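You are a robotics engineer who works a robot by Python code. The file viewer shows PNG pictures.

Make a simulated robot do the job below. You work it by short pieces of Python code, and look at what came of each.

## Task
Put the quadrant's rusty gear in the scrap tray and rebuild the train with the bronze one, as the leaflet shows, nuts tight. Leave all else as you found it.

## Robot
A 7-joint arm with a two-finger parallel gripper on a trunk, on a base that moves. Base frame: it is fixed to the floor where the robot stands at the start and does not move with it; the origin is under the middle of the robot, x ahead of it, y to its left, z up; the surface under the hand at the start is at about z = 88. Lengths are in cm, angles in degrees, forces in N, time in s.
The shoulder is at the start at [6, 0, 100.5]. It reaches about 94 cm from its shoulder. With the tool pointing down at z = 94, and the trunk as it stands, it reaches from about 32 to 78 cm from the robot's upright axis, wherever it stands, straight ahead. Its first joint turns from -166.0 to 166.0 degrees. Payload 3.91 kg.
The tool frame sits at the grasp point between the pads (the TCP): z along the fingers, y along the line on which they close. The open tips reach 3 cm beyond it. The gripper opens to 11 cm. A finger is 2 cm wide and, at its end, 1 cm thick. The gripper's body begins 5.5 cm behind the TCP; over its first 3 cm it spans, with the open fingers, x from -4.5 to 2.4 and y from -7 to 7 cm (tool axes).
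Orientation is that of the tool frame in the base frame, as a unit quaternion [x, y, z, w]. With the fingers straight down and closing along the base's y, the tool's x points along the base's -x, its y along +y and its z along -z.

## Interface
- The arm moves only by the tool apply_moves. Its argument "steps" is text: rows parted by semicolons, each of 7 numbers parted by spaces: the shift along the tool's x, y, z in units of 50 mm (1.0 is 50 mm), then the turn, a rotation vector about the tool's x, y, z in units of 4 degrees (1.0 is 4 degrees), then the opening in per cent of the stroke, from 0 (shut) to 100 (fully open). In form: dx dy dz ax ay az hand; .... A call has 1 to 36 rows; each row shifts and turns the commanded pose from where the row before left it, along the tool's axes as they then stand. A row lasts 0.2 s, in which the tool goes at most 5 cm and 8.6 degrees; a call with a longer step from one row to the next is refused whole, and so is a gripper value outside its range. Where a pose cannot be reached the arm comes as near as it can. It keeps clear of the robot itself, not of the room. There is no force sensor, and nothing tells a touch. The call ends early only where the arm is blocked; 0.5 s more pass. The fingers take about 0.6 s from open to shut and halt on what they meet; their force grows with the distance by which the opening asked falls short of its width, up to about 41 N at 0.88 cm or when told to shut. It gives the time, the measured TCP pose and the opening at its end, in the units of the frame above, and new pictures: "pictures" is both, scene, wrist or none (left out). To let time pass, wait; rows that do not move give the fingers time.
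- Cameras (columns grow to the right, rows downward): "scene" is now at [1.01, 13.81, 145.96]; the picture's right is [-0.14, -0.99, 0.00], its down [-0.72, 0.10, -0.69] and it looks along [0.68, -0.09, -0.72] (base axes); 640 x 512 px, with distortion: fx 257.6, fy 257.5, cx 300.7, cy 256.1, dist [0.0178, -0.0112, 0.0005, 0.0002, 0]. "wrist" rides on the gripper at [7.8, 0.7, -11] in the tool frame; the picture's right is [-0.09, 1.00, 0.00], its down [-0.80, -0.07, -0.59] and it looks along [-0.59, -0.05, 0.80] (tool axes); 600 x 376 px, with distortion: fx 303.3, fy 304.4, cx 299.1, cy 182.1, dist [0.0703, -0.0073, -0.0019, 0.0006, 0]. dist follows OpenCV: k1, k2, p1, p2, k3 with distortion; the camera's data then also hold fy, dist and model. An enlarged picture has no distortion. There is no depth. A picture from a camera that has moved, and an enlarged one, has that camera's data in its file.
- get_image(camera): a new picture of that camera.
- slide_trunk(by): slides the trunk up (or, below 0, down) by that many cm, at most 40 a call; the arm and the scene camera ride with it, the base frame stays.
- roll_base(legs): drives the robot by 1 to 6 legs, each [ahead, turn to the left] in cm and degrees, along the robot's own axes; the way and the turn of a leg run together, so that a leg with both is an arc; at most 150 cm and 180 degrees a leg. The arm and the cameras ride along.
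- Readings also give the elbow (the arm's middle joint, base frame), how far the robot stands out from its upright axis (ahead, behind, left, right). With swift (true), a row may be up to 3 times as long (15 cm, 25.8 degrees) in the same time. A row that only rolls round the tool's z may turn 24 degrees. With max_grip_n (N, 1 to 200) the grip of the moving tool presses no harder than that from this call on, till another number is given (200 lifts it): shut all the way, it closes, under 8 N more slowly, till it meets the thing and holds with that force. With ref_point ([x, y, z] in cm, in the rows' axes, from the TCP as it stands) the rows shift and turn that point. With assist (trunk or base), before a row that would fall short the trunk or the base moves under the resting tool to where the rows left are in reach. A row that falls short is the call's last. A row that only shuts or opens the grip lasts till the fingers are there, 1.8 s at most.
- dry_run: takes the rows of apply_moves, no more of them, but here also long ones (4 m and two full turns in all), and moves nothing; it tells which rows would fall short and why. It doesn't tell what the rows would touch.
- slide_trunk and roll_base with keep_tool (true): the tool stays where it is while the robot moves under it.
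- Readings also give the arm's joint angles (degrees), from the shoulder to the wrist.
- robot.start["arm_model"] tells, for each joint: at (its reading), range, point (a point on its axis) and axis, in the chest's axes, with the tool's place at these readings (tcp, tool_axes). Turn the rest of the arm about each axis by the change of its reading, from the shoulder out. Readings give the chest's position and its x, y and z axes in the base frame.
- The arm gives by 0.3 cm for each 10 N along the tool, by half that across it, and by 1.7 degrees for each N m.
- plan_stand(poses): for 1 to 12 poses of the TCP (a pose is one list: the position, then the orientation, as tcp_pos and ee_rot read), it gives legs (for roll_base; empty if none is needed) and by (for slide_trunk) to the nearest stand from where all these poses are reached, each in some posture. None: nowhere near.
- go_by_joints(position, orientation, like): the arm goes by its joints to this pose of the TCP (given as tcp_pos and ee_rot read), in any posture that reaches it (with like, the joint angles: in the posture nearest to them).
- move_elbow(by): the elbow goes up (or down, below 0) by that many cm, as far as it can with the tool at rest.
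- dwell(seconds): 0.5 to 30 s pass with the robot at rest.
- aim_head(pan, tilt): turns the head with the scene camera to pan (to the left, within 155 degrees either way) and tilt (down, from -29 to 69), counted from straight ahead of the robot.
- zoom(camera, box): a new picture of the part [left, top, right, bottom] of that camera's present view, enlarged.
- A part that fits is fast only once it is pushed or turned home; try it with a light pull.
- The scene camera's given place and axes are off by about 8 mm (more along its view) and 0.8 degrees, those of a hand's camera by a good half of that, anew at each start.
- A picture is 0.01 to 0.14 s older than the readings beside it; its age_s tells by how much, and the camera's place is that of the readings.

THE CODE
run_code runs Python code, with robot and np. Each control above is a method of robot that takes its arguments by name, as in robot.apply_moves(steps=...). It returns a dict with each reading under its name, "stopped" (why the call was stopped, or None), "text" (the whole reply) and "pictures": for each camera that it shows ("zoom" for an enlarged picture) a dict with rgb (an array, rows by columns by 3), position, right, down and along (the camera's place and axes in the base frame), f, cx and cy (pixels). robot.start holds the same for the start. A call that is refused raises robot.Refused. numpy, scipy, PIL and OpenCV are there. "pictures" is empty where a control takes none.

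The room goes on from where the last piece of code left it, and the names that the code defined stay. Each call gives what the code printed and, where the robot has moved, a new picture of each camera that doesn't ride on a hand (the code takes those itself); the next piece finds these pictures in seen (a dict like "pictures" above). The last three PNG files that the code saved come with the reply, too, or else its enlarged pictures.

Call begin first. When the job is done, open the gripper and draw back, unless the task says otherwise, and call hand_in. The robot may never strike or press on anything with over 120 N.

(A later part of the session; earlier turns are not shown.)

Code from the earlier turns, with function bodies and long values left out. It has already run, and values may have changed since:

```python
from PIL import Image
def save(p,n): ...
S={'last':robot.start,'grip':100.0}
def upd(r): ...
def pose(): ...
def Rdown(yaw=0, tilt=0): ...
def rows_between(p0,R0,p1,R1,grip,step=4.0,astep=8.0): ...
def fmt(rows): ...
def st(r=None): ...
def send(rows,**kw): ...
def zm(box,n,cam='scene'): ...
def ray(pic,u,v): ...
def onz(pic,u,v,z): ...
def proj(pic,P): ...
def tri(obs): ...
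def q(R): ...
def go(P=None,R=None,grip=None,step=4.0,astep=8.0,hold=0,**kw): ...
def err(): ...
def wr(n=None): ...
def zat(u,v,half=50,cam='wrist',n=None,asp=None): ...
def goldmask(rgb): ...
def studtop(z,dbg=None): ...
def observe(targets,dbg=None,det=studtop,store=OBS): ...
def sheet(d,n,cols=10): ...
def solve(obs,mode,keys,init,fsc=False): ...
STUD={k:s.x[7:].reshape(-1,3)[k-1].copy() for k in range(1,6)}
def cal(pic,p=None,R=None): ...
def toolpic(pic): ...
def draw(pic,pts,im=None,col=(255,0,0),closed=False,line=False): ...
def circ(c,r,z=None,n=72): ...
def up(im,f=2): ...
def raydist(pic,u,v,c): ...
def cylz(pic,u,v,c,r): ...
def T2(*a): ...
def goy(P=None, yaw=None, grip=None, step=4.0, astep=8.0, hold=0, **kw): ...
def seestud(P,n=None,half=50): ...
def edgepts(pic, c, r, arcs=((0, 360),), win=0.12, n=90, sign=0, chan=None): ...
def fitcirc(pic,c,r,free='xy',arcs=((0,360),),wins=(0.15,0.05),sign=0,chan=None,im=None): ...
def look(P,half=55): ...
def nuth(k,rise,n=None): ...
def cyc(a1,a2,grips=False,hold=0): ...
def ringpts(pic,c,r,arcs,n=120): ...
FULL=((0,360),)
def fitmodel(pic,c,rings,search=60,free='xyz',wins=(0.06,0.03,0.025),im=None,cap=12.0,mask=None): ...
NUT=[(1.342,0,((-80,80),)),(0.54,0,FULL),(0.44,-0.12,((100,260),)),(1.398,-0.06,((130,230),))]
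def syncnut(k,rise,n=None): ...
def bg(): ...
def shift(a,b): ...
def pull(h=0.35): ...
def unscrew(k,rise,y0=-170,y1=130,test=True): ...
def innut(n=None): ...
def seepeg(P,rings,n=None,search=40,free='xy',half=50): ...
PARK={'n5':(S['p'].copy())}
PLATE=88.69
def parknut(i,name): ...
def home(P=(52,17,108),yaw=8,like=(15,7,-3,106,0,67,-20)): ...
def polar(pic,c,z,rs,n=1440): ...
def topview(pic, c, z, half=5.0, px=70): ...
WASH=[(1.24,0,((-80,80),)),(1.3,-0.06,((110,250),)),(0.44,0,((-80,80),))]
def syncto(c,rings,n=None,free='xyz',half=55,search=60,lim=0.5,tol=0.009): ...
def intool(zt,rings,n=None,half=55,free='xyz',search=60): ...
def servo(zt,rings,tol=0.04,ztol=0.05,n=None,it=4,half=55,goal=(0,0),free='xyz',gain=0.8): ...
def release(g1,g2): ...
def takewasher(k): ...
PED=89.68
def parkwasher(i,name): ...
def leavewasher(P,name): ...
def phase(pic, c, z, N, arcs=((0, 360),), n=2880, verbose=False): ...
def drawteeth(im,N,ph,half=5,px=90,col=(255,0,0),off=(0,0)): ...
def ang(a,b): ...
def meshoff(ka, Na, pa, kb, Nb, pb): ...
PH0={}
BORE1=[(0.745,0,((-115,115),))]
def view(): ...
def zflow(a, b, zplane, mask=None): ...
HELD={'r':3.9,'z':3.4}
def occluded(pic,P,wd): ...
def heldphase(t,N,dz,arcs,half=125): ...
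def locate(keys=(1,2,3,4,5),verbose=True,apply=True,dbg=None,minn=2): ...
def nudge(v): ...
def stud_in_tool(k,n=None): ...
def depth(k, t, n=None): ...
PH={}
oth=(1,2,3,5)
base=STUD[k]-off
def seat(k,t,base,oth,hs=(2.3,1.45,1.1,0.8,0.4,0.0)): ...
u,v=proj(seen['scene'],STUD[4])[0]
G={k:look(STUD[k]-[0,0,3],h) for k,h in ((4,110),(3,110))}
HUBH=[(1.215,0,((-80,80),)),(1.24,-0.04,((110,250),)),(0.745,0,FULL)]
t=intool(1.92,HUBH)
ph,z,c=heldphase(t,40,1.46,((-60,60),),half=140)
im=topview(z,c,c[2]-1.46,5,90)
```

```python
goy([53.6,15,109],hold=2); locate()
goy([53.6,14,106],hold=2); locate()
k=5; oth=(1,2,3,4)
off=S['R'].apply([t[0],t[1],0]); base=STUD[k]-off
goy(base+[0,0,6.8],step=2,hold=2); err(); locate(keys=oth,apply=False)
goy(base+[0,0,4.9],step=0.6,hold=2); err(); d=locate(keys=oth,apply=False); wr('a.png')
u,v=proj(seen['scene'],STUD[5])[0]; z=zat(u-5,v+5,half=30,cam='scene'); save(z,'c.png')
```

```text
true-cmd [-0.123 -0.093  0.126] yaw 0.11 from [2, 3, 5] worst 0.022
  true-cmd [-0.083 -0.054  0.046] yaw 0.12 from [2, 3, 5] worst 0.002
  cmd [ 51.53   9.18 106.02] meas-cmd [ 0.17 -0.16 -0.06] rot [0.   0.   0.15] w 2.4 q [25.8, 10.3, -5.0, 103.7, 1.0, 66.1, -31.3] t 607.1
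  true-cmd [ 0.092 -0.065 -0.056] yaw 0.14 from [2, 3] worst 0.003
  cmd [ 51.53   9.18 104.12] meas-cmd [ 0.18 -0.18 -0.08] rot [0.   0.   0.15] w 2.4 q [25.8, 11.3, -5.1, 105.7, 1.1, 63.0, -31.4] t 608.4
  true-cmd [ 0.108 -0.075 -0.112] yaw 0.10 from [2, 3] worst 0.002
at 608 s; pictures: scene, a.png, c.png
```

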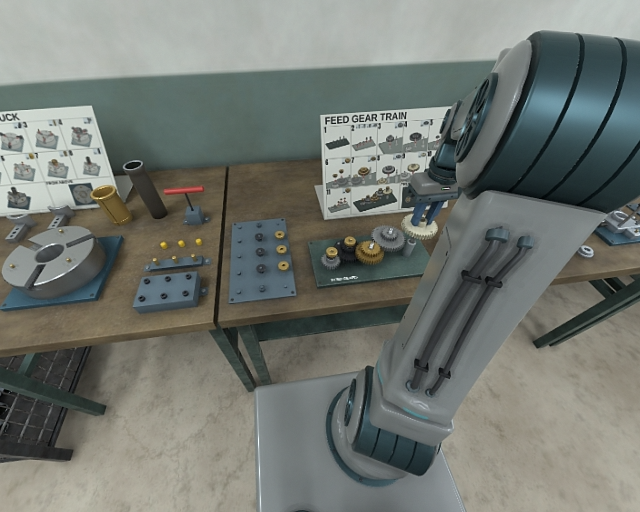

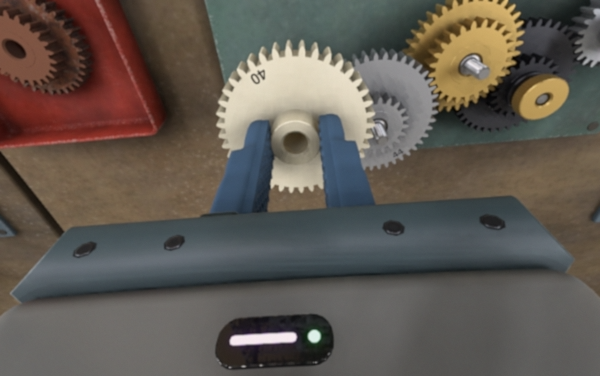

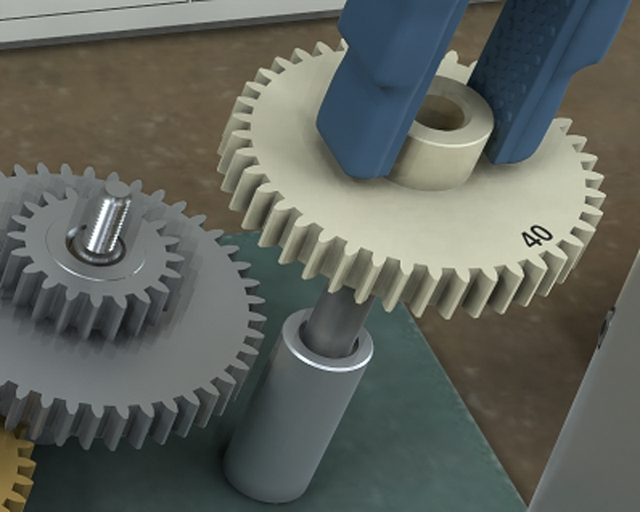

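```python
S['p']=S['p']+np.array([0.11,-0.07,-0.08])
goy(base+[0,0,4.8],hold=2); locate(keys=oth,apply=False)
goy(base+[0,0,3.8],step=0.25,hold=2); locate(keys=oth,apply=False)
goy(base+[0,0,2.85],step=0.25,hold=2); d=locate(keys=oth,apply=False); err(); intool(1.87,HUBH,'b.png')
```

```text
true-cmd [-0.013  0.05  -0.017] yaw 0.14 from [2, 3, 4] worst 0.003
  true-cmd [-0.031 -0.018  0.059] yaw 0.14 from [2, 3, 4] worst 0.003
  true-cmd [-0.01  -0.03   0.062] yaw 0.14 from [2, 3, 4] worst 0.003
  cmd [ 51.53   9.18 102.07] meas-cmd [ 0.   -0.18  0.2 ] rot [0.   0.   0.15] w 2.4 q [25.8, 12.2, -5.1, 107.8, 1.3, 60.1, -31.5] t 611.8
  part in tool [-0.006  0.012  1.894] fit 0.0062 [-0.0029, -0.002, 0.0033]
at 612 s; pictures: scene, b.png
```

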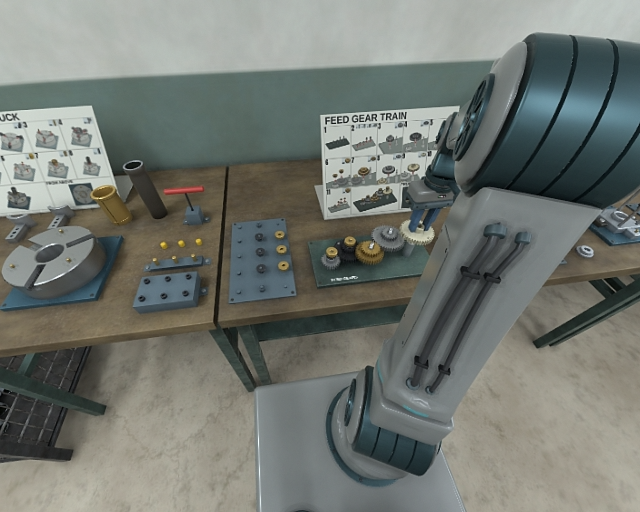

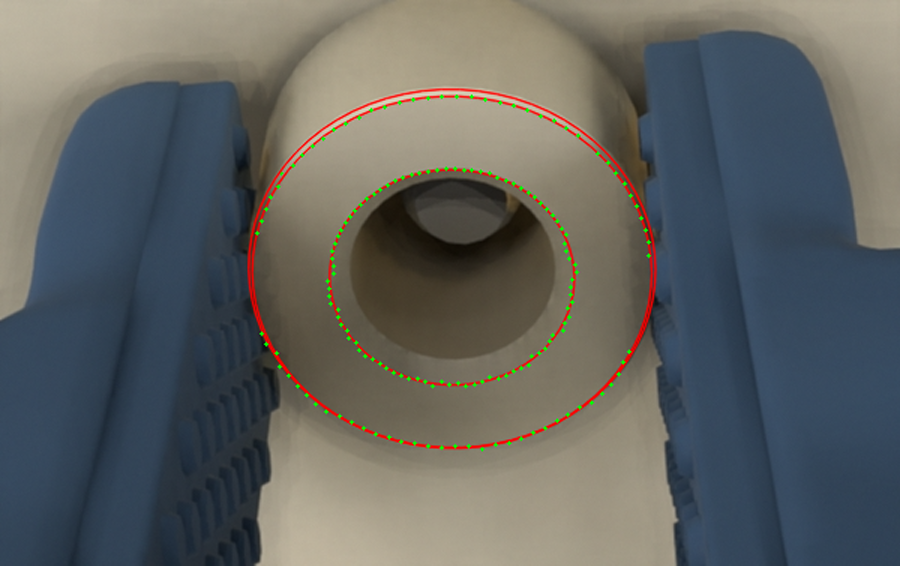

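```python
t=np.array([0.0,0.014,1.88])
ok=seat(5,t,base,oth)
if ok:
    for h in (-0.22,-0.4):
        goy(base+[0,0,h],step=0.15,hold=2); print(h,np.round(depth(5,t,'a.png'),3),S['last']['tcp_pos'],end=''); locate(keys=oth,apply=False)
u,v=proj(seen['scene'],STUD[5])[0]; z=zat(u-10,v+12,half=30,cam='scene'); save(z,'c.png')
```

```text
2.3 [-0.398 -0.022  0.008] [51.62, 9.09, 101.51]  true-cmd [ 0.002 -0.015 -0.029] yaw 0.14 from [2, 3, 4] worst 0.003
1.45 [ 0.457 -0.027  0.006] [51.57, 9.16, 100.52]  true-cmd [-0.009 -0.018 -0.011] yaw 0.13 from [2, 3, 4] worst 0.003
1.1 [ 0.872 -0.092  0.005] [51.56, 9.11, 100.33]  true-cmd [-0.029  0.001 -0.045] yaw 0.13 from [2, 3, 4] worst 0.003
0.8 [ 1.143 -0.063  0.005] [51.53, 9.15, 99.98]  true-cmd [-0.025 -0.009 -0.024] yaw 0.14 from [3, 4] worst 0.003
0.4 [ 1.535 -0.055  0.006] [51.72, 9.14, 99.62]  true-cmd [-0.027  0.015 -0.008] yaw 0.18 from [3, 4] worst 0.004
0.0 [ 1.881e+00 -1.000e-03  7.000e-03] [51.57, 9.05, 99.17]  true-cmd [-0.009 -0.029  0.012] yaw 0.14 from [3, 4] worst 0.003
-0.22 [1.965 0.135 0.014] [51.54, 9.14, 99.13]  true-cmd [-0.013 -0.03   0.141] yaw 0.12 from [3, 4] worst 0.002
-0.4 [1.991 0.289 0.019] [51.51, 9.16, 99.13]  true-cmd [ 0.007 -0.001  0.291] yaw 0.29 from [3, 4] worst 0.006
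at 621 s; pictures: scene, a.png, c.png
```

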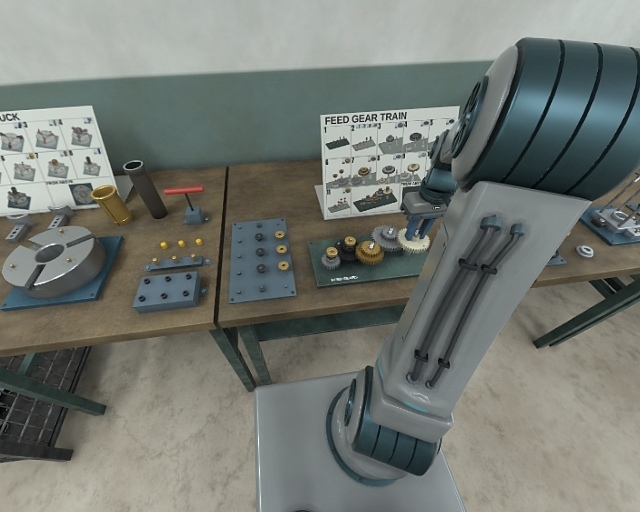

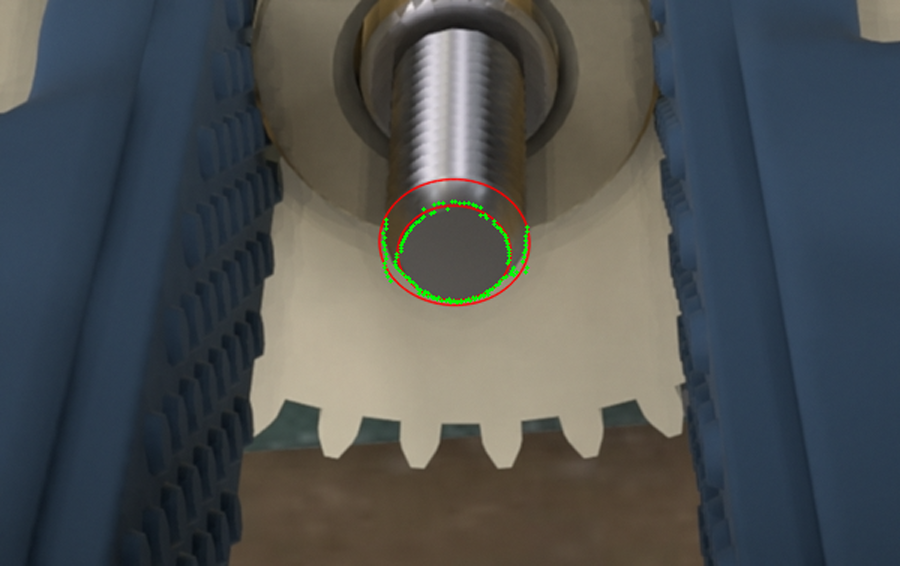

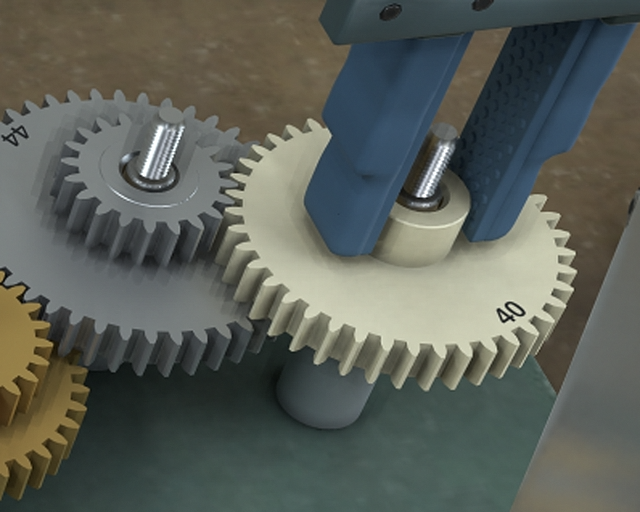

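```python
goy(base+[0,0,-0.12],hold=1); release(26,34); HELD['r']=0
goy(S['p']+[0,0,7],step=1.0)
def fetchwasher(name):
    c=PARK[name].copy(); c[2]=PED+0.47
    goy([S['p'][0],S['p'][1],107]); goy([c[0],44,107],grip=34); goy(c+[0,0,6.0],step=3,hold=2)
    t=intool(6.0,WASH); t=intool(6.0,WASH,free='xy'); c=S['p']+S['R'].apply(t)
    goy(c+[0,0,3.4],step=1,hold=1); goy(c+[0,0,2.65],step=0.4,hold=2); servo(2.58,WASH,it=4,tol=0.05,ztol=0.04)
    goy(grip=0,hold=2,max_grip_n=20); intool(2.56,WASH)
    goy(S['p']+[0,0,1.2],step=0.3,hold=1); t=intool(2.56,WASH); err(); HELD.update(r=1.3,z=2.5)
    return t
def hover(k,t,drop,gap=0.3):
    # drop: tool z of the held part's underside
    goy([S['p'][0],S['p'][1],108]); goy([STUD[k][0],STUD[k][1],108],hold=2); locate()
    base=STUD[k]-S['R'].apply([t[0],t[1],0])+[0,0,drop]; oth=tuple(j for j in range(1,6) if j!=k)
    goy(base+[0,0,4.0],step=1.5,hold=2); locate(); stud_in_tool(k)
    goy(base+[0,0,1.0],step=1.0,hold=2); locate(keys=oth,minn=3)
    for i in range(4):
        goy(base+[0,0,gap],step=0.4,hold=2); d=locate(keys=oth,minn=2,apply=False)
        if d is None or np.abs(d[:2]).max()<0.04 or i==3: break
        S['p']=S['p']+0.7*d
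    return base,oth
def overlay(k,n):
    z=look(S['p']-[0,0,2.8],55); im=z['rgb'].copy(); im=np.clip(im*1.3,0,255).astype(np.uint8)
    c=S['p']+S['R'].apply([t[0],t[1],0]); c[2]=STUD[k][2]
    draw(z,circ(c,0.3),im,line=True); draw(z,circ(c-[0,0,0.1],0.4),im,line=True,col=(255,255,0)); up(im,1.5).save(n)
t=fetchwasher('w3')
base,oth=hover(3,t,t[2]+0.5); intool(2.56,WASH); overlay(3,'a.png'); wr('b.png');
```

```text
part in tool [ 0.129 -0.012  6.098] fit 0.0032 [0.0003, -0.0003, -0.0043]
  part in tool [ 1.68e-01 -1.00e-03  6.00e+00] fit 0.0089 [-0.0044, -0.0089, 0.0016]
  part in tool [-0.105  0.039  2.564] fit 0.0130 [-0.0024, -0.0039, 0.0022]
  part in tool [-0.064  0.007  2.669] fit 0.0040 [0.0008, -0.0009, -0.0052]
  part in tool [-0.053 -0.008  2.647] fit 0.0038 [0.001, -0.0016, -0.0052]
  part in tool [ 0.043 -0.009  2.56 ] fit 0.0046 [0.0015, -0.0038, -0.0043]
  part in tool [0.066 0.006 2.609] fit 0.0033 [-0.0007, 0.0004, 0.0219]
  part in tool [0.071 0.005 2.603] fit 0.0028 [-0.002, 0.0012, 0.0152]
  cmd [58.15 51.1  94.  ] meas-cmd [ 0.22 -0.14 -0.02] rot [ 0.01 -0.11  0.02] w 2.48 q [-11.0, 31.5, 12.6, 93.6, -8.0, 55.7, 26.2] t 635.8
  true-cmd [ 0.074 -0.026 -0.13 ] yaw 0.13 from [1, 2, 3, 5] worst 0.006
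  true-cmd [ 0.104  0.073 -0.046] yaw 0.07 from [1, 5] worst 0.001
  stud in tool [ 0.233 -0.046  7.057] fit 0.0137
  only [1, 5]
  true-cmd [-0.084  0.004  0.038] yaw 0.05 from [1, 5] worst 0.001
  true-cmd [0.008 0.015 0.017] yaw 0.05 from [1, 5] worst 0.001
  part in tool [4.200e-02 2.000e-03 2.671e+00] fit 0.0061 [-0.0019, 0.0038, 0.0056]
at 643 s; pictures: scene, a.png, b.png
```

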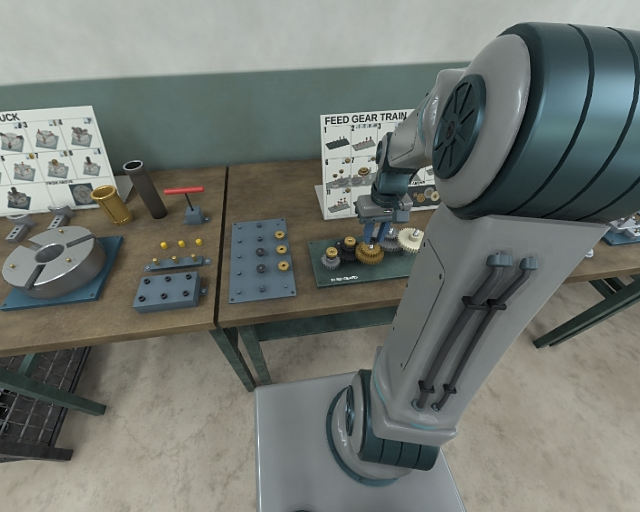

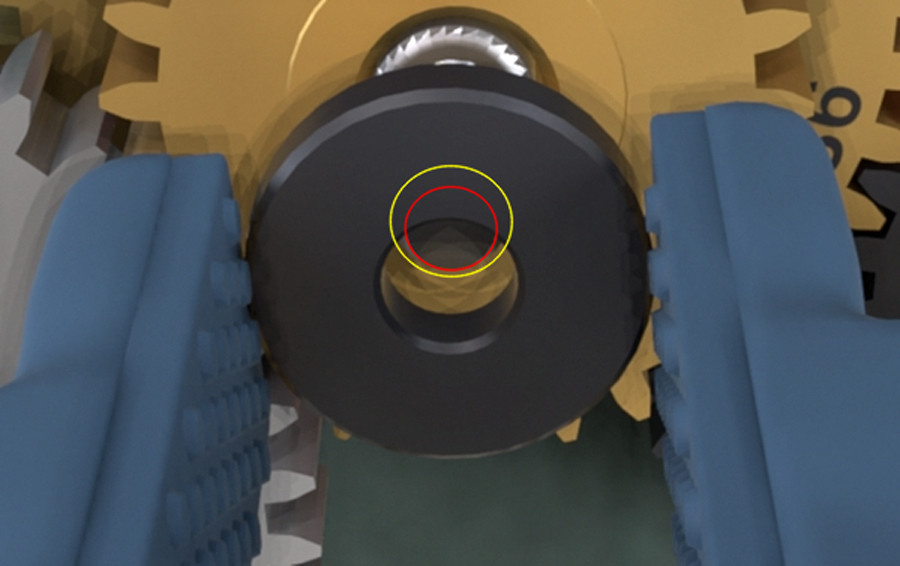

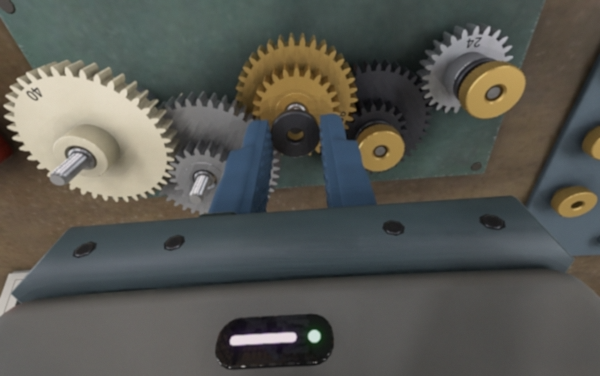

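```python
c=STUD[3]-[0,0,1.94]; z=look(c,50); im=z['rgb'].copy()
x=fitmodel(z,c,[(0.745,0,((-55,55),)),(1.225,0,((35,100),(-100,-35)))],free='xy',search=25,im=im); print((x[0]-c).round(3),x[1:], S['R'].inv().apply(x[0]-S['p']).round(3),t)
up(im,1.5).save('a.png')
z=look(S['p']-[0,0,2.9],18); up(np.clip(z['rgb']*1.8,0,255).astype(np.uint8),1.3).save('b.png')
u,v=proj(seen['scene'],STUD[3])[0]; z=zat(u,v,half=20,cam='scene'); save(z,'c.png')
```

```text
[-0.006  0.017  0.   ] (0.003742388275066788, [-0.001, 0.0021]) [0.074 0.023 5.343] [0.0705981  0.00549086 2.60346146]
at 643 s; pictures: a.png, b.png, c.png
```

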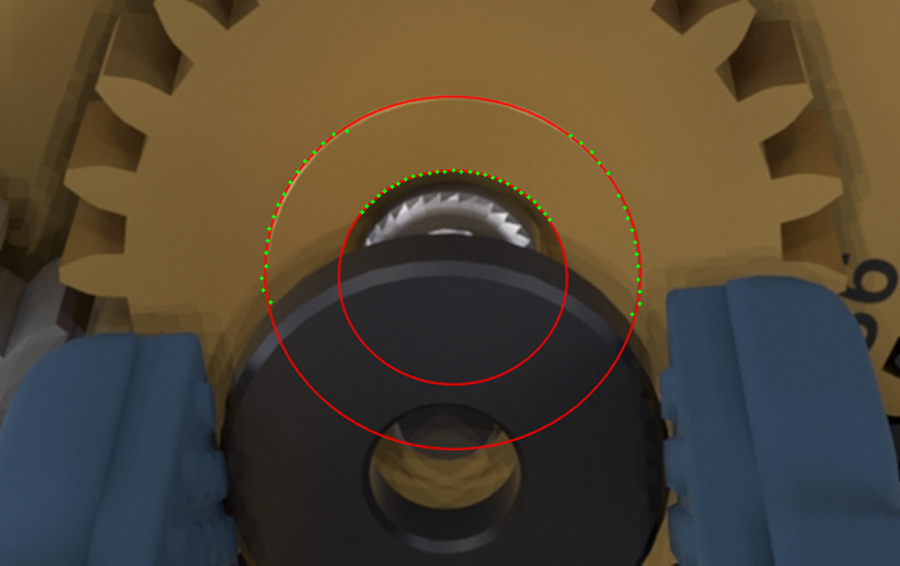

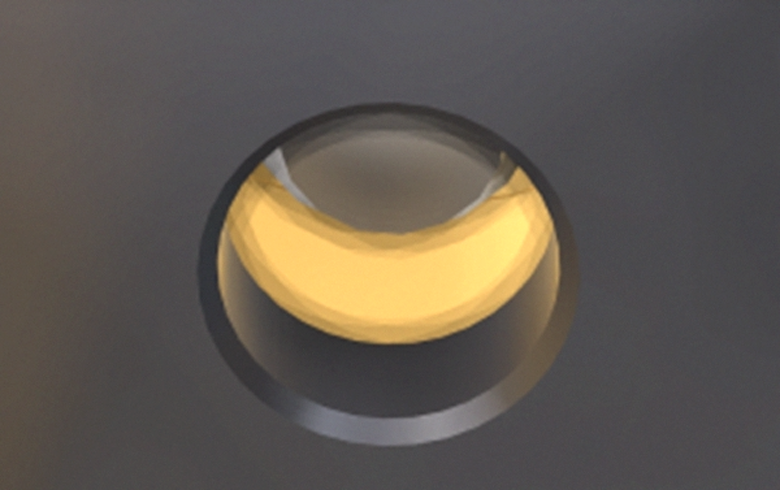

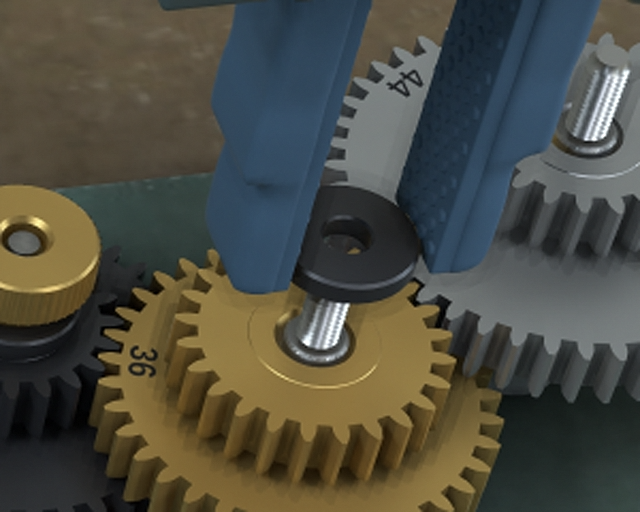

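```python
goy(base+[0,0,-0.45],step=0.12,hold=2); locate(keys=oth,apply=False); intool(2.6,WASH,'a.png')
d=depth(3,t); print(np.round(d,3))
assert d[1]<0.2
goy(base+[0,0,-1.7],step=0.2,hold=2); locate(keys=oth,apply=False); print(np.round(depth(3,t),3))
goy(base+[0,0,-1.92],step=0.12,hold=2); locate(keys=oth,apply=False); print(np.round(depth(3,t),3)); intool(2.6,WASH,'b.png')
```

```text
true-cmd [-0.037  0.03   0.065] yaw 0.04 from [1, 5] worst 0.001
  part in tool [0.066 0.005 2.612] fit 0.0035 [-0.003, 0.0018, 0.0045]
[-0.009 -0.041  0.003]
  true-cmd [-0.093  0.004  0.021] yaw -0.30 from [1, 2] worst 0.006
[ 1.272 -0.072  0.004]
  only [1]
[ 1.448 -0.028  0.004]
  part in tool [0.06  0.005 2.616] fit 0.0077 [0.0011, -0.004, -0.0225]
at 648 s; pictures: scene, a.png, b.png
```

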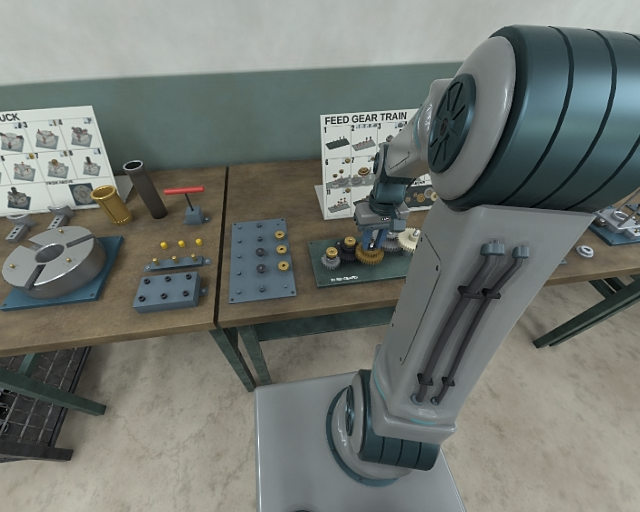

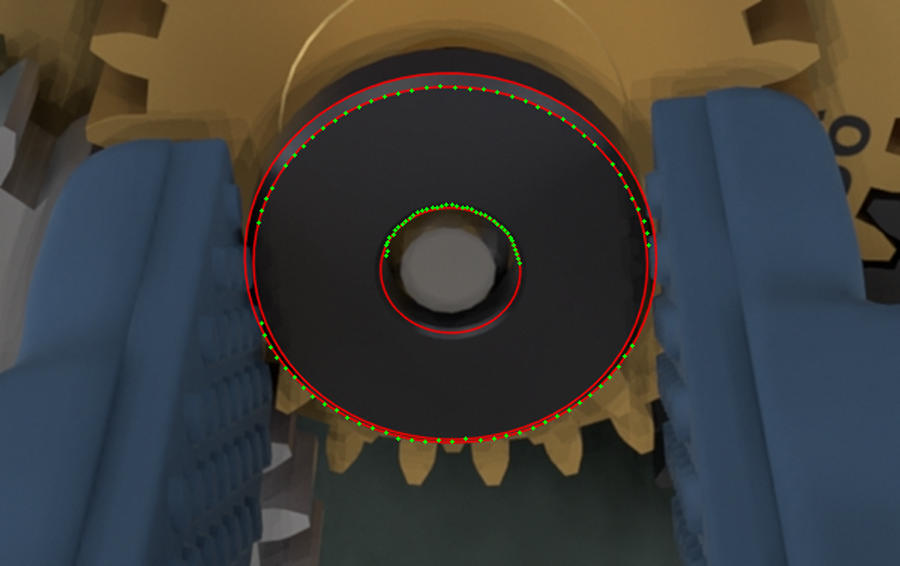

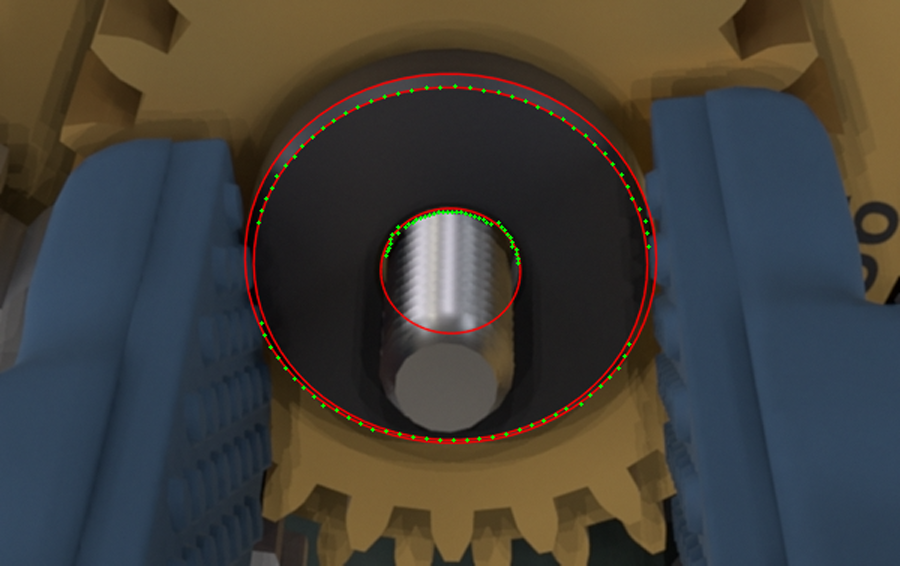

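```python
def leave(up_=6):
    release(26,33); HELD['r']=0; goy(S['p']+[0,0,2],step=0.5); goy(S['p']+[0,0,up_],step=2)
def axischeck(k,t,n='a.png'):
    c=STUD[k]-[0,0,1.94]; z=look(c,50); im=z['rgb'].copy()
    x=fitmodel(z,c,[(0.745,0,((-55,55),)),(1.225,0,((35,100),(-100,-35)))],free='xy',search=25,im=im)
    a=S['R'].inv().apply(x[0]-S['p']); print('  axis in tool',a.round(3),'part',np.round(t,3),'fit %.4f'%x[1]); up(im,1.5).save(n); return a
leave()
t=fetchwasher('w4')
base,oth=hover(4,t,t[2]+0.5); axischeck(4,t)
z=look(S['p']-[0,0,2.9],18); up(np.clip(z['rgb']*1.5,0,255).astype(np.uint8),1.3).save('b.png')
```

```text
part in tool [ 0.105 -0.076  6.024] fit 0.0033 [0.0016, -0.001, -0.0111]
  part in tool [ 0.114 -0.075  6.   ] fit 0.0037 [0.001, -0.003, -0.0118]
  part in tool [-8.500e-02 -2.000e-03  2.698e+00] fit 0.0036 [0.0014, -0.0017, -0.0091]
  part in tool [2.000e-02 2.000e-03 2.592e+00] fit 0.0042 [0.0018, -0.002, -0.0093]
  part in tool [0.023 0.009 2.566] fit 0.0051 [0.0023, -0.0007, -0.0159]
  part in tool [0.03  0.01  2.561] fit 0.0043 [-0.0016, 0.0006, 0.0055]
  cmd [52.28 50.2  94.  ] meas-cmd [ 0.29 -0.03 -0.01] rot [ 0.01 -0.11  0.02] w 2.51 q [-10.4, 24.3, 15.3, 105.8, -8.1, 50.9, 29.4] t 660.8
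  true-cmd [ 0.036  0.035 -0.113] yaw 0.17 from [2, 3, 4, 5] worst 0.007
  true-cmd [0.028 0.041 0.089] yaw 0.09 from [2, 3, 5] worst 0.023
  stud in tool [ 0.057 -0.029  7.15 ] fit 0.0054
  true-cmd [-0.006 -0.022 -0.123] yaw 0.15 from [2, 3, 5] worst 0.005
  true-cmd [ 0.023 -0.037  0.098] yaw 0.16 from [2, 3, 5] worst 0.004
  axis in tool [0.095 0.077 5.301] part [0.03  0.01  2.561] fit 0.0020
at 668 s; pictures: scene, a.png, b.png
```

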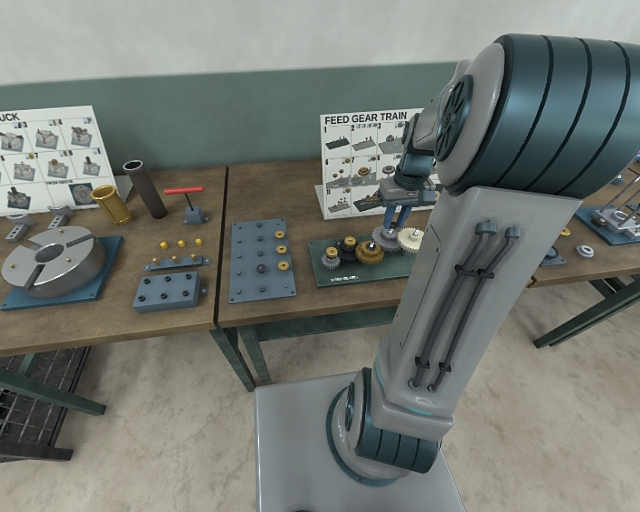

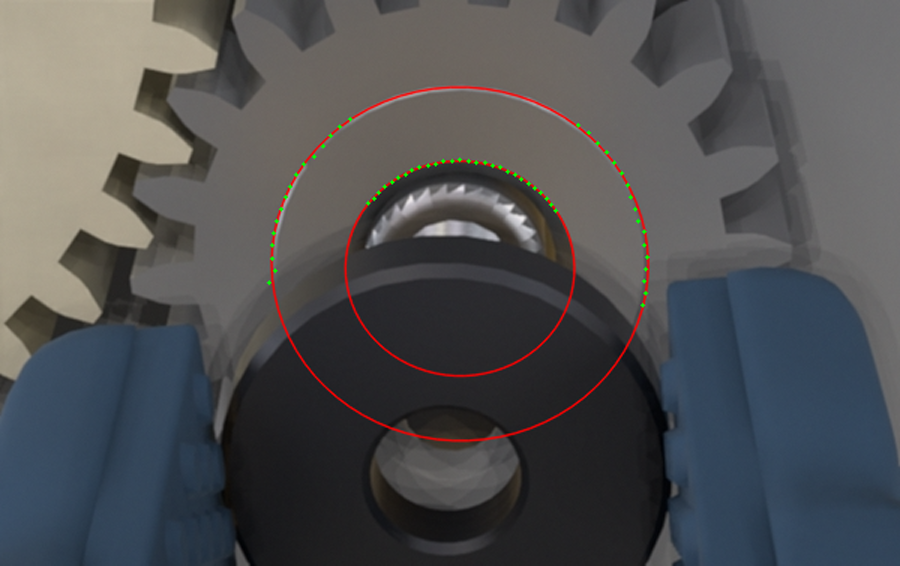

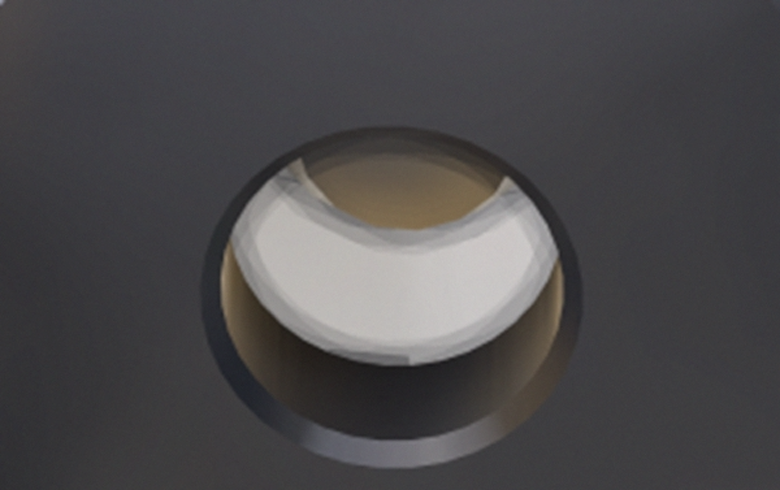

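```python
def dropwasher(k,t,base,oth):
    goy(base+[0,0,-0.45],step=0.12,hold=2); l=locate(keys=oth,apply=False); t2=intool(2.58,WASH)
    d=depth(k,t,'a.png'); print(np.round(d,3))
    assert d[1]<0.2 and d[2]<0.012 and np.linalg.norm(t2-t)<0.15
    goy(base+[0,0,-1.7],step=0.2,hold=2); d=depth(k,t); print(np.round(d,3))
    h=-1.7-(1.45-d[0]); h=max(h,-2.05)
    goy(base+[0,0,h],step=0.12,hold=2); d=depth(k,t); print(round(h,2),np.round(d,3)); intool(2.58,WASH,'c.png')
    assert d[0]>1.3
S['p']=S['p']+np.array([0.02,-0.045,0.05])
dropwasher(4,t,base,oth); leave()
t=fetchwasher('w5')
base,oth=hover(5,t,t[2]+0.5); axischeck(5,t)
z=look(S['p']-[0,0,2.9],18); up(np.clip(z['rgb']*1.3,0,255).astype(np.uint8),1.3).save('b.png')
```

```text
true-cmd [ 0.042 -0.019  0.044] yaw 0.15 from [2, 3, 5] worst 0.004
  part in tool [0.024 0.011 2.567] fit 0.0044 [-0.0021, 0.0014, 0.0042]
[-0.169  0.119  0.003]
[ 1.204 -0.004  0.006]
-1.95 [ 1.455 -0.009  0.005]
  part in tool [0.007 0.006 2.598] fit 0.0060 [0.0012, -0.0025, -0.0178]
  part in tool [ 0.013 -0.122  6.011] fit 0.0032 [0.0007, -0.0005, -0.0041]
  part in tool [ 0.018 -0.121  6.   ] fit 0.0033 [0.0009, -0.0009, -0.0049]
  part in tool [-0.022  0.005  2.725] fit 0.0033 [0.0012, -0.0007, -0.0034]
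  part in tool [-0.005 -0.024  2.571] fit 0.0029 [0.0008, -0.0002, -0.0034]
  part in tool [-0.042  0.013  2.586] fit 0.0098 [0.0121, -0.0002, -0.0099]
  part in tool [-0.004  0.006  2.542] fit 0.0078 [-0.0036, 0.0041, 0.0091]
  cmd [46.39 49.32 94.  ] meas-cmd [-0.07  0.06 -0.14] rot [ 0.01 -0.11  0.02] w 2.5 q [-9.1, 17.8, 19.5, 116.6, -8.1, 46.9, 33.1] t 685.9
  poor fit 5 0.01639467700839553
  true-cmd [-0.03   0.016 -0.036] yaw 0.15 from [2, 3, 4] worst 0.007
  true-cmd [ 0.002  0.008 -0.084] yaw 0.14 from [2, 3, 4] worst 0.004
  stud in tool [0.058 0.02  6.958] fit 0.0147
  true-cmd [-0.013  0.013  0.022] yaw 0.16 from [2, 3, 4] worst 0.005
  true-cmd [-0.003  0.014 -0.039] yaw 0.17 from [2, 3, 4] worst 0.004
  axis in tool [0.006 0.017 5.282] part [-0.004  0.006  2.542] fit 0.0068
at 693 s; pictures: scene, c.png, a.png, b.png
```

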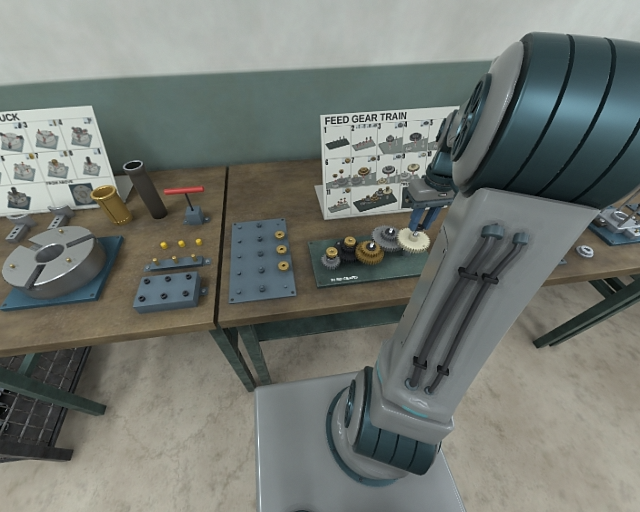

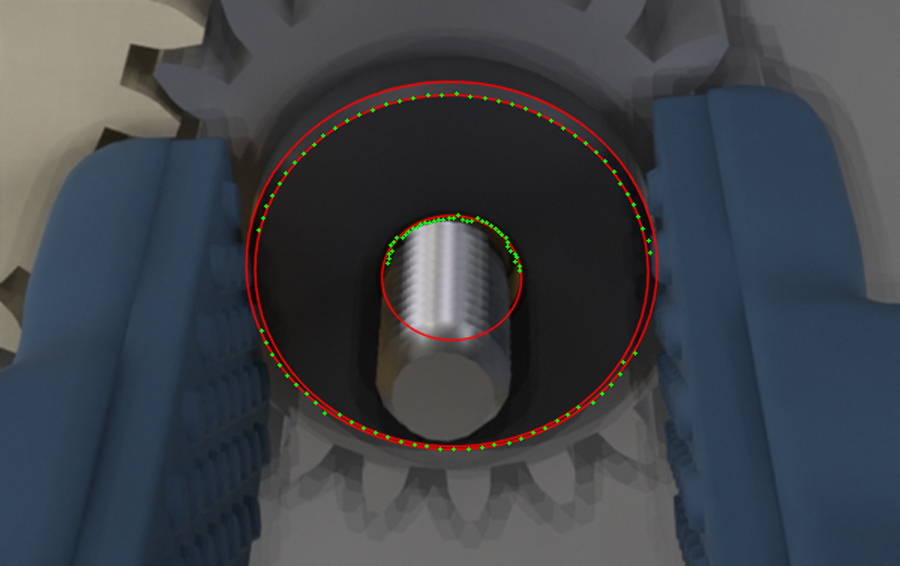

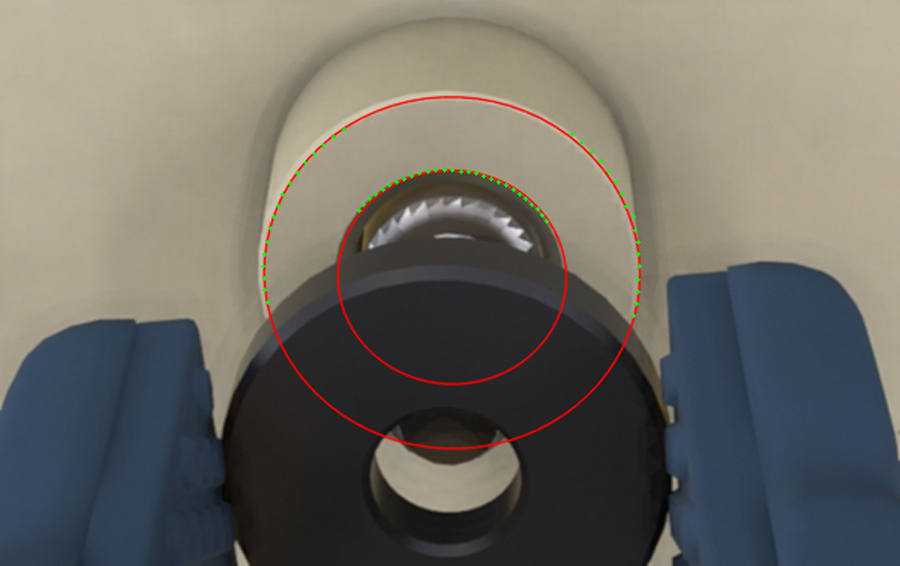

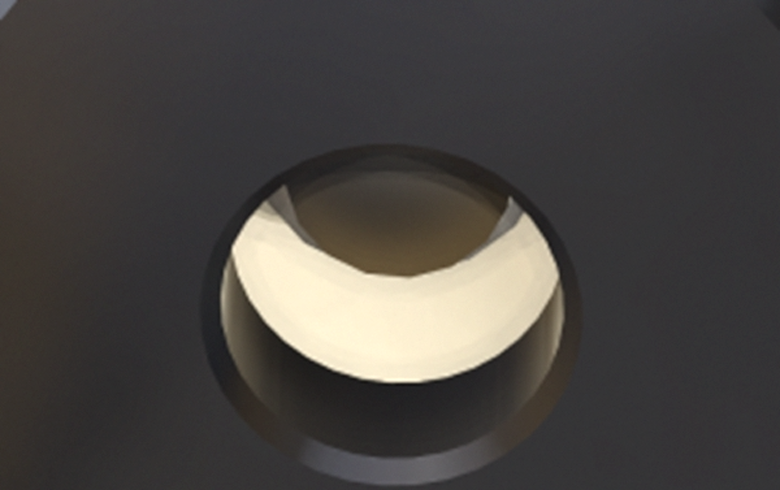

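```python
dropwasher(5,t,base,oth); leave()
def fetchnut(name):
    c=PARK[name].copy(); c[2]=PLATE+1.6
    goy([S['p'][0],S['p'][1],107]); goy([c[0],40,107],yaw=8,grip=36); goy(c+[0,0,6.0],step=3,hold=2)
    t=intool(6.0,NUT); c=S['p']+S['R'].apply(t)
    goy(c+[0,0,3.2],step=1,hold=1); goy(c+[0,0,1.75],step=0.5,hold=2); servo(1.7,NUT,it=5,tol=0.04,ztol=0.08)
    goy(grip=0,hold=2,max_grip_n=200); intool(1.7,NUT)
    goy(S['p']+[0,0,1.2],step=0.3,hold=1); t=intool(1.7,NUT); err(); HELD.update(r=1.45,z=1.7)
    return t
t=fetchnut('n3')
base,oth=hover(3,t,t[2]+1.6)
wr('a.png'); u,v=proj(seen['scene'],STUD[3])[0]; z=zat(u,v,half=20,cam='scene'); save(z,'b.png')
```

```text
true-cmd [ 0.016  0.062 -0.051] yaw 0.16 from [2, 3, 4] worst 0.005
  part in tool [0.084 0.035 2.388] fit 0.0058 [-0.0067, 0.0009, 0.0022]
[-0.044 -0.006  0.003]
Traceback (most recent call last):
  File "code98", line 2, in <module>
    dropwasher(5,t,base,oth); leave()
    ~~~~~~~~~~^^^^^^^^^^^^^^
  File "code97", line 5, in dropwasher
    assert d[1]<0.2 and d[2]<0.012 and np.linalg.norm(t2-t)<0.15
           ^^^^^^^^^^^^^^^^^^^^^^^^^^^^^^^^^^^^^^^^^^^^^^^^^^^^^
AssertionError
at 695 s; pictures: scene, a.png
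```

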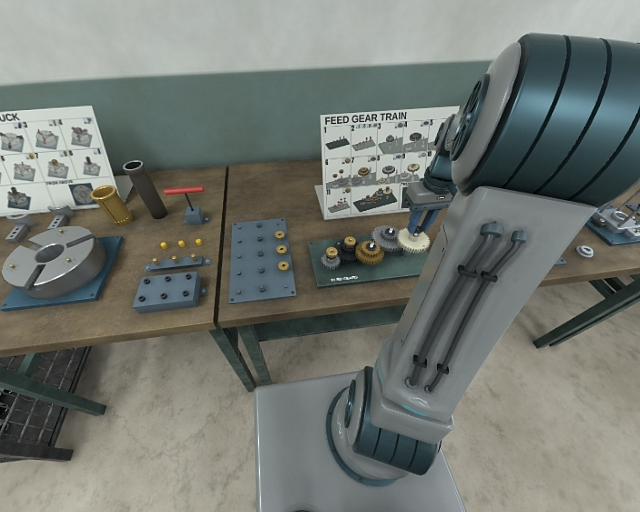

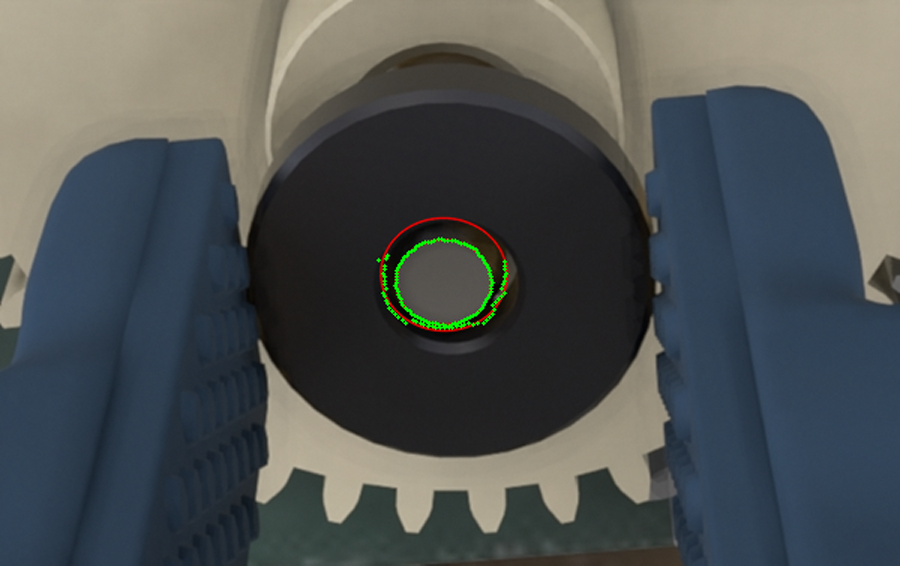

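```python
intool(2.54,WASH,'a.png',search=8)
goy(base+[0,0,-1.7],step=0.2,hold=2); d=depth(5,t); print(np.round(d,3)); assert d[1]<0.2
h=max(-1.7-(1.45-d[0]),-2.05)
goy(base+[0,0,h],step=0.12,hold=2); d=depth(5,t); print(round(h,2),np.round(d,3)); intool(2.54,WASH,'c.png',search=8)
u,v=proj(seen['scene'],STUD[5])[0]; z=zat(u-3,v+5,half=25,cam='scene'); save(z,'b.png')
```

```text
part in tool [0.078 0.034 2.397] fit 0.0054 [-0.0055, 0.0001, 0.0034]
[ 1.249 -0.049  0.004]
-1.9 [ 1.443 -0.042  0.004]
  part in tool [-0.037  0.015  2.576] fit 0.0081 [0.0133, -0.0003, -0.011]
at 697 s; pictures: scene, a.png, c.png, b.png
```

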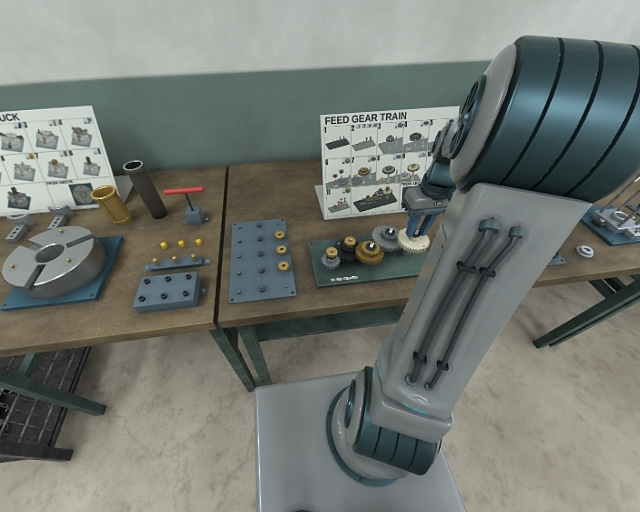

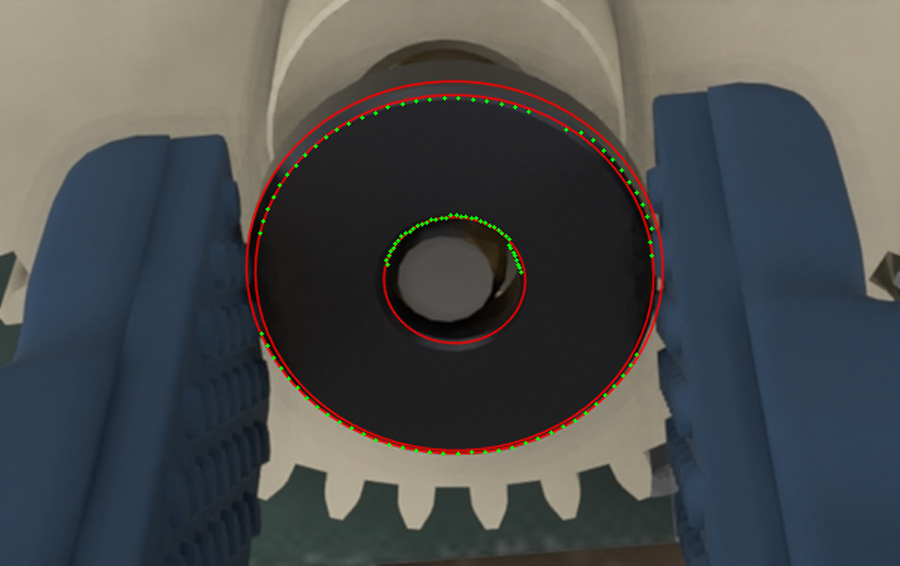

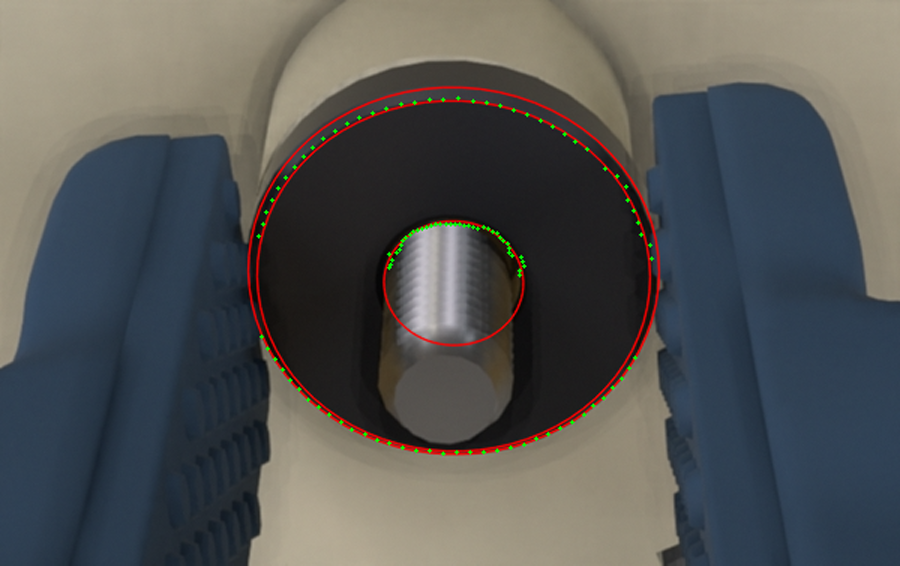

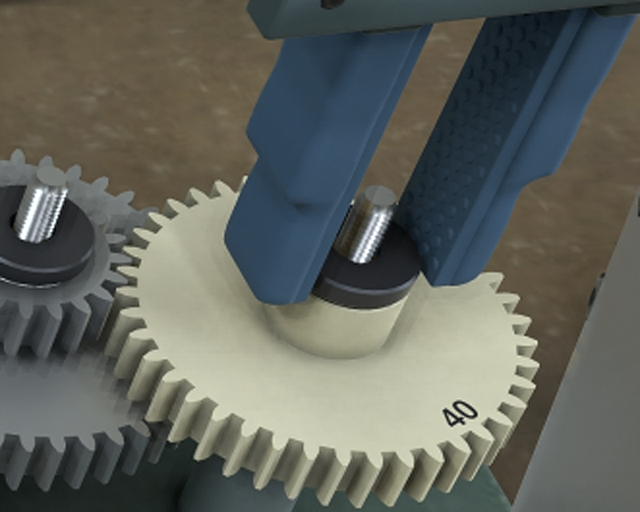

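```python
leave()
def fetchnut(name):
    c=PARK[name].copy(); c[2]=PLATE+1.6
    goy([S['p'][0],S['p'][1],107]); goy([c[0],40,107],yaw=8,grip=36); goy(c+[0,0,6.0],step=3,hold=2)
    t=intool(6.0,NUT); c=S['p']+S['R'].apply(t)
    goy(c+[0,0,3.2],step=1,hold=1); goy(c+[0,0,1.75],step=0.5,hold=2); servo(1.7,NUT,it=5,tol=0.04,ztol=0.08)
    goy(grip=0,hold=2,max_grip_n=200); intool(1.7,NUT)
    goy(S['p']+[0,0,1.2],step=0.3,hold=1); t=intool(1.7,NUT); err(); HELD.update(r=1.45,z=1.7)
    return t
t=fetchnut('n3')
base,oth=hover(3,t,t[2]+1.6)
wr('a.png'); u,v=proj(seen['scene'],STUD[3])[0]; z=zat(u,v,half=20,cam='scene'); save(z,'b.png')
```

```text
part in tool [-0.184 -0.013  6.031] fit 0.0025 [0.0008, 0.0, 0.0025, -0.0109]
  part in tool [ 0.112 -0.08   1.743] fit 0.0018 [-0.0007, 0.0, 0.0055, -0.0016]
  part in tool [0.097 0.016 1.741] fit 0.0024 [-0.0002, 0.0007, 0.005, -0.0042]
  part in tool [ 1.000e-03 -1.000e-02  1.737e+00] fit 0.0024 [-0.0001, 0.0, 0.0054, -0.0042]
  part in tool [0.002 0.012 1.722] fit 0.0024 [0.0, 0.0001, 0.0051, -0.0033]
  part in tool [-1.000e-03  1.200e-02  1.728e+00] fit 0.0024 [0.0009, 0.0004, 0.0061, -0.0128]
  cmd [59.14 45.14 93.21] meas-cmd [-0.04 -0.15  0.07] rot [-0.11 -0.01 -0.2 ] w 2.7 q [-6.9, 29.4, 9.4, 98.3, -5.8, 52.8, 18.6] t 710.5
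  true-cmd [-0.179 -0.032 -0.117] yaw -0.07 from [1, 2, 3, 5] worst 0.011
  true-cmd [ 0.04  -0.021  0.014] yaw -0.09 from [1, 5] worst 0.002
  stud in tool [0.014 0.037 7.342] fit 0.0078
  only [1, 5]
  true-cmd [-0.068  0.009  0.067] yaw -0.13 from [1, 5] worst 0.003
  true-cmd [0.045 0.015 0.015] yaw -0.13 from [1, 5] worst 0.003
  true-cmd [0.04  0.013 0.006] yaw -0.13 from [1, 5] worst 0.003
  true-cmd [-0.055  0.016 -0.015] yaw -0.13 from [1, 5] worst 0.003
at 719 s; pictures: scene, a.png, b.png
```

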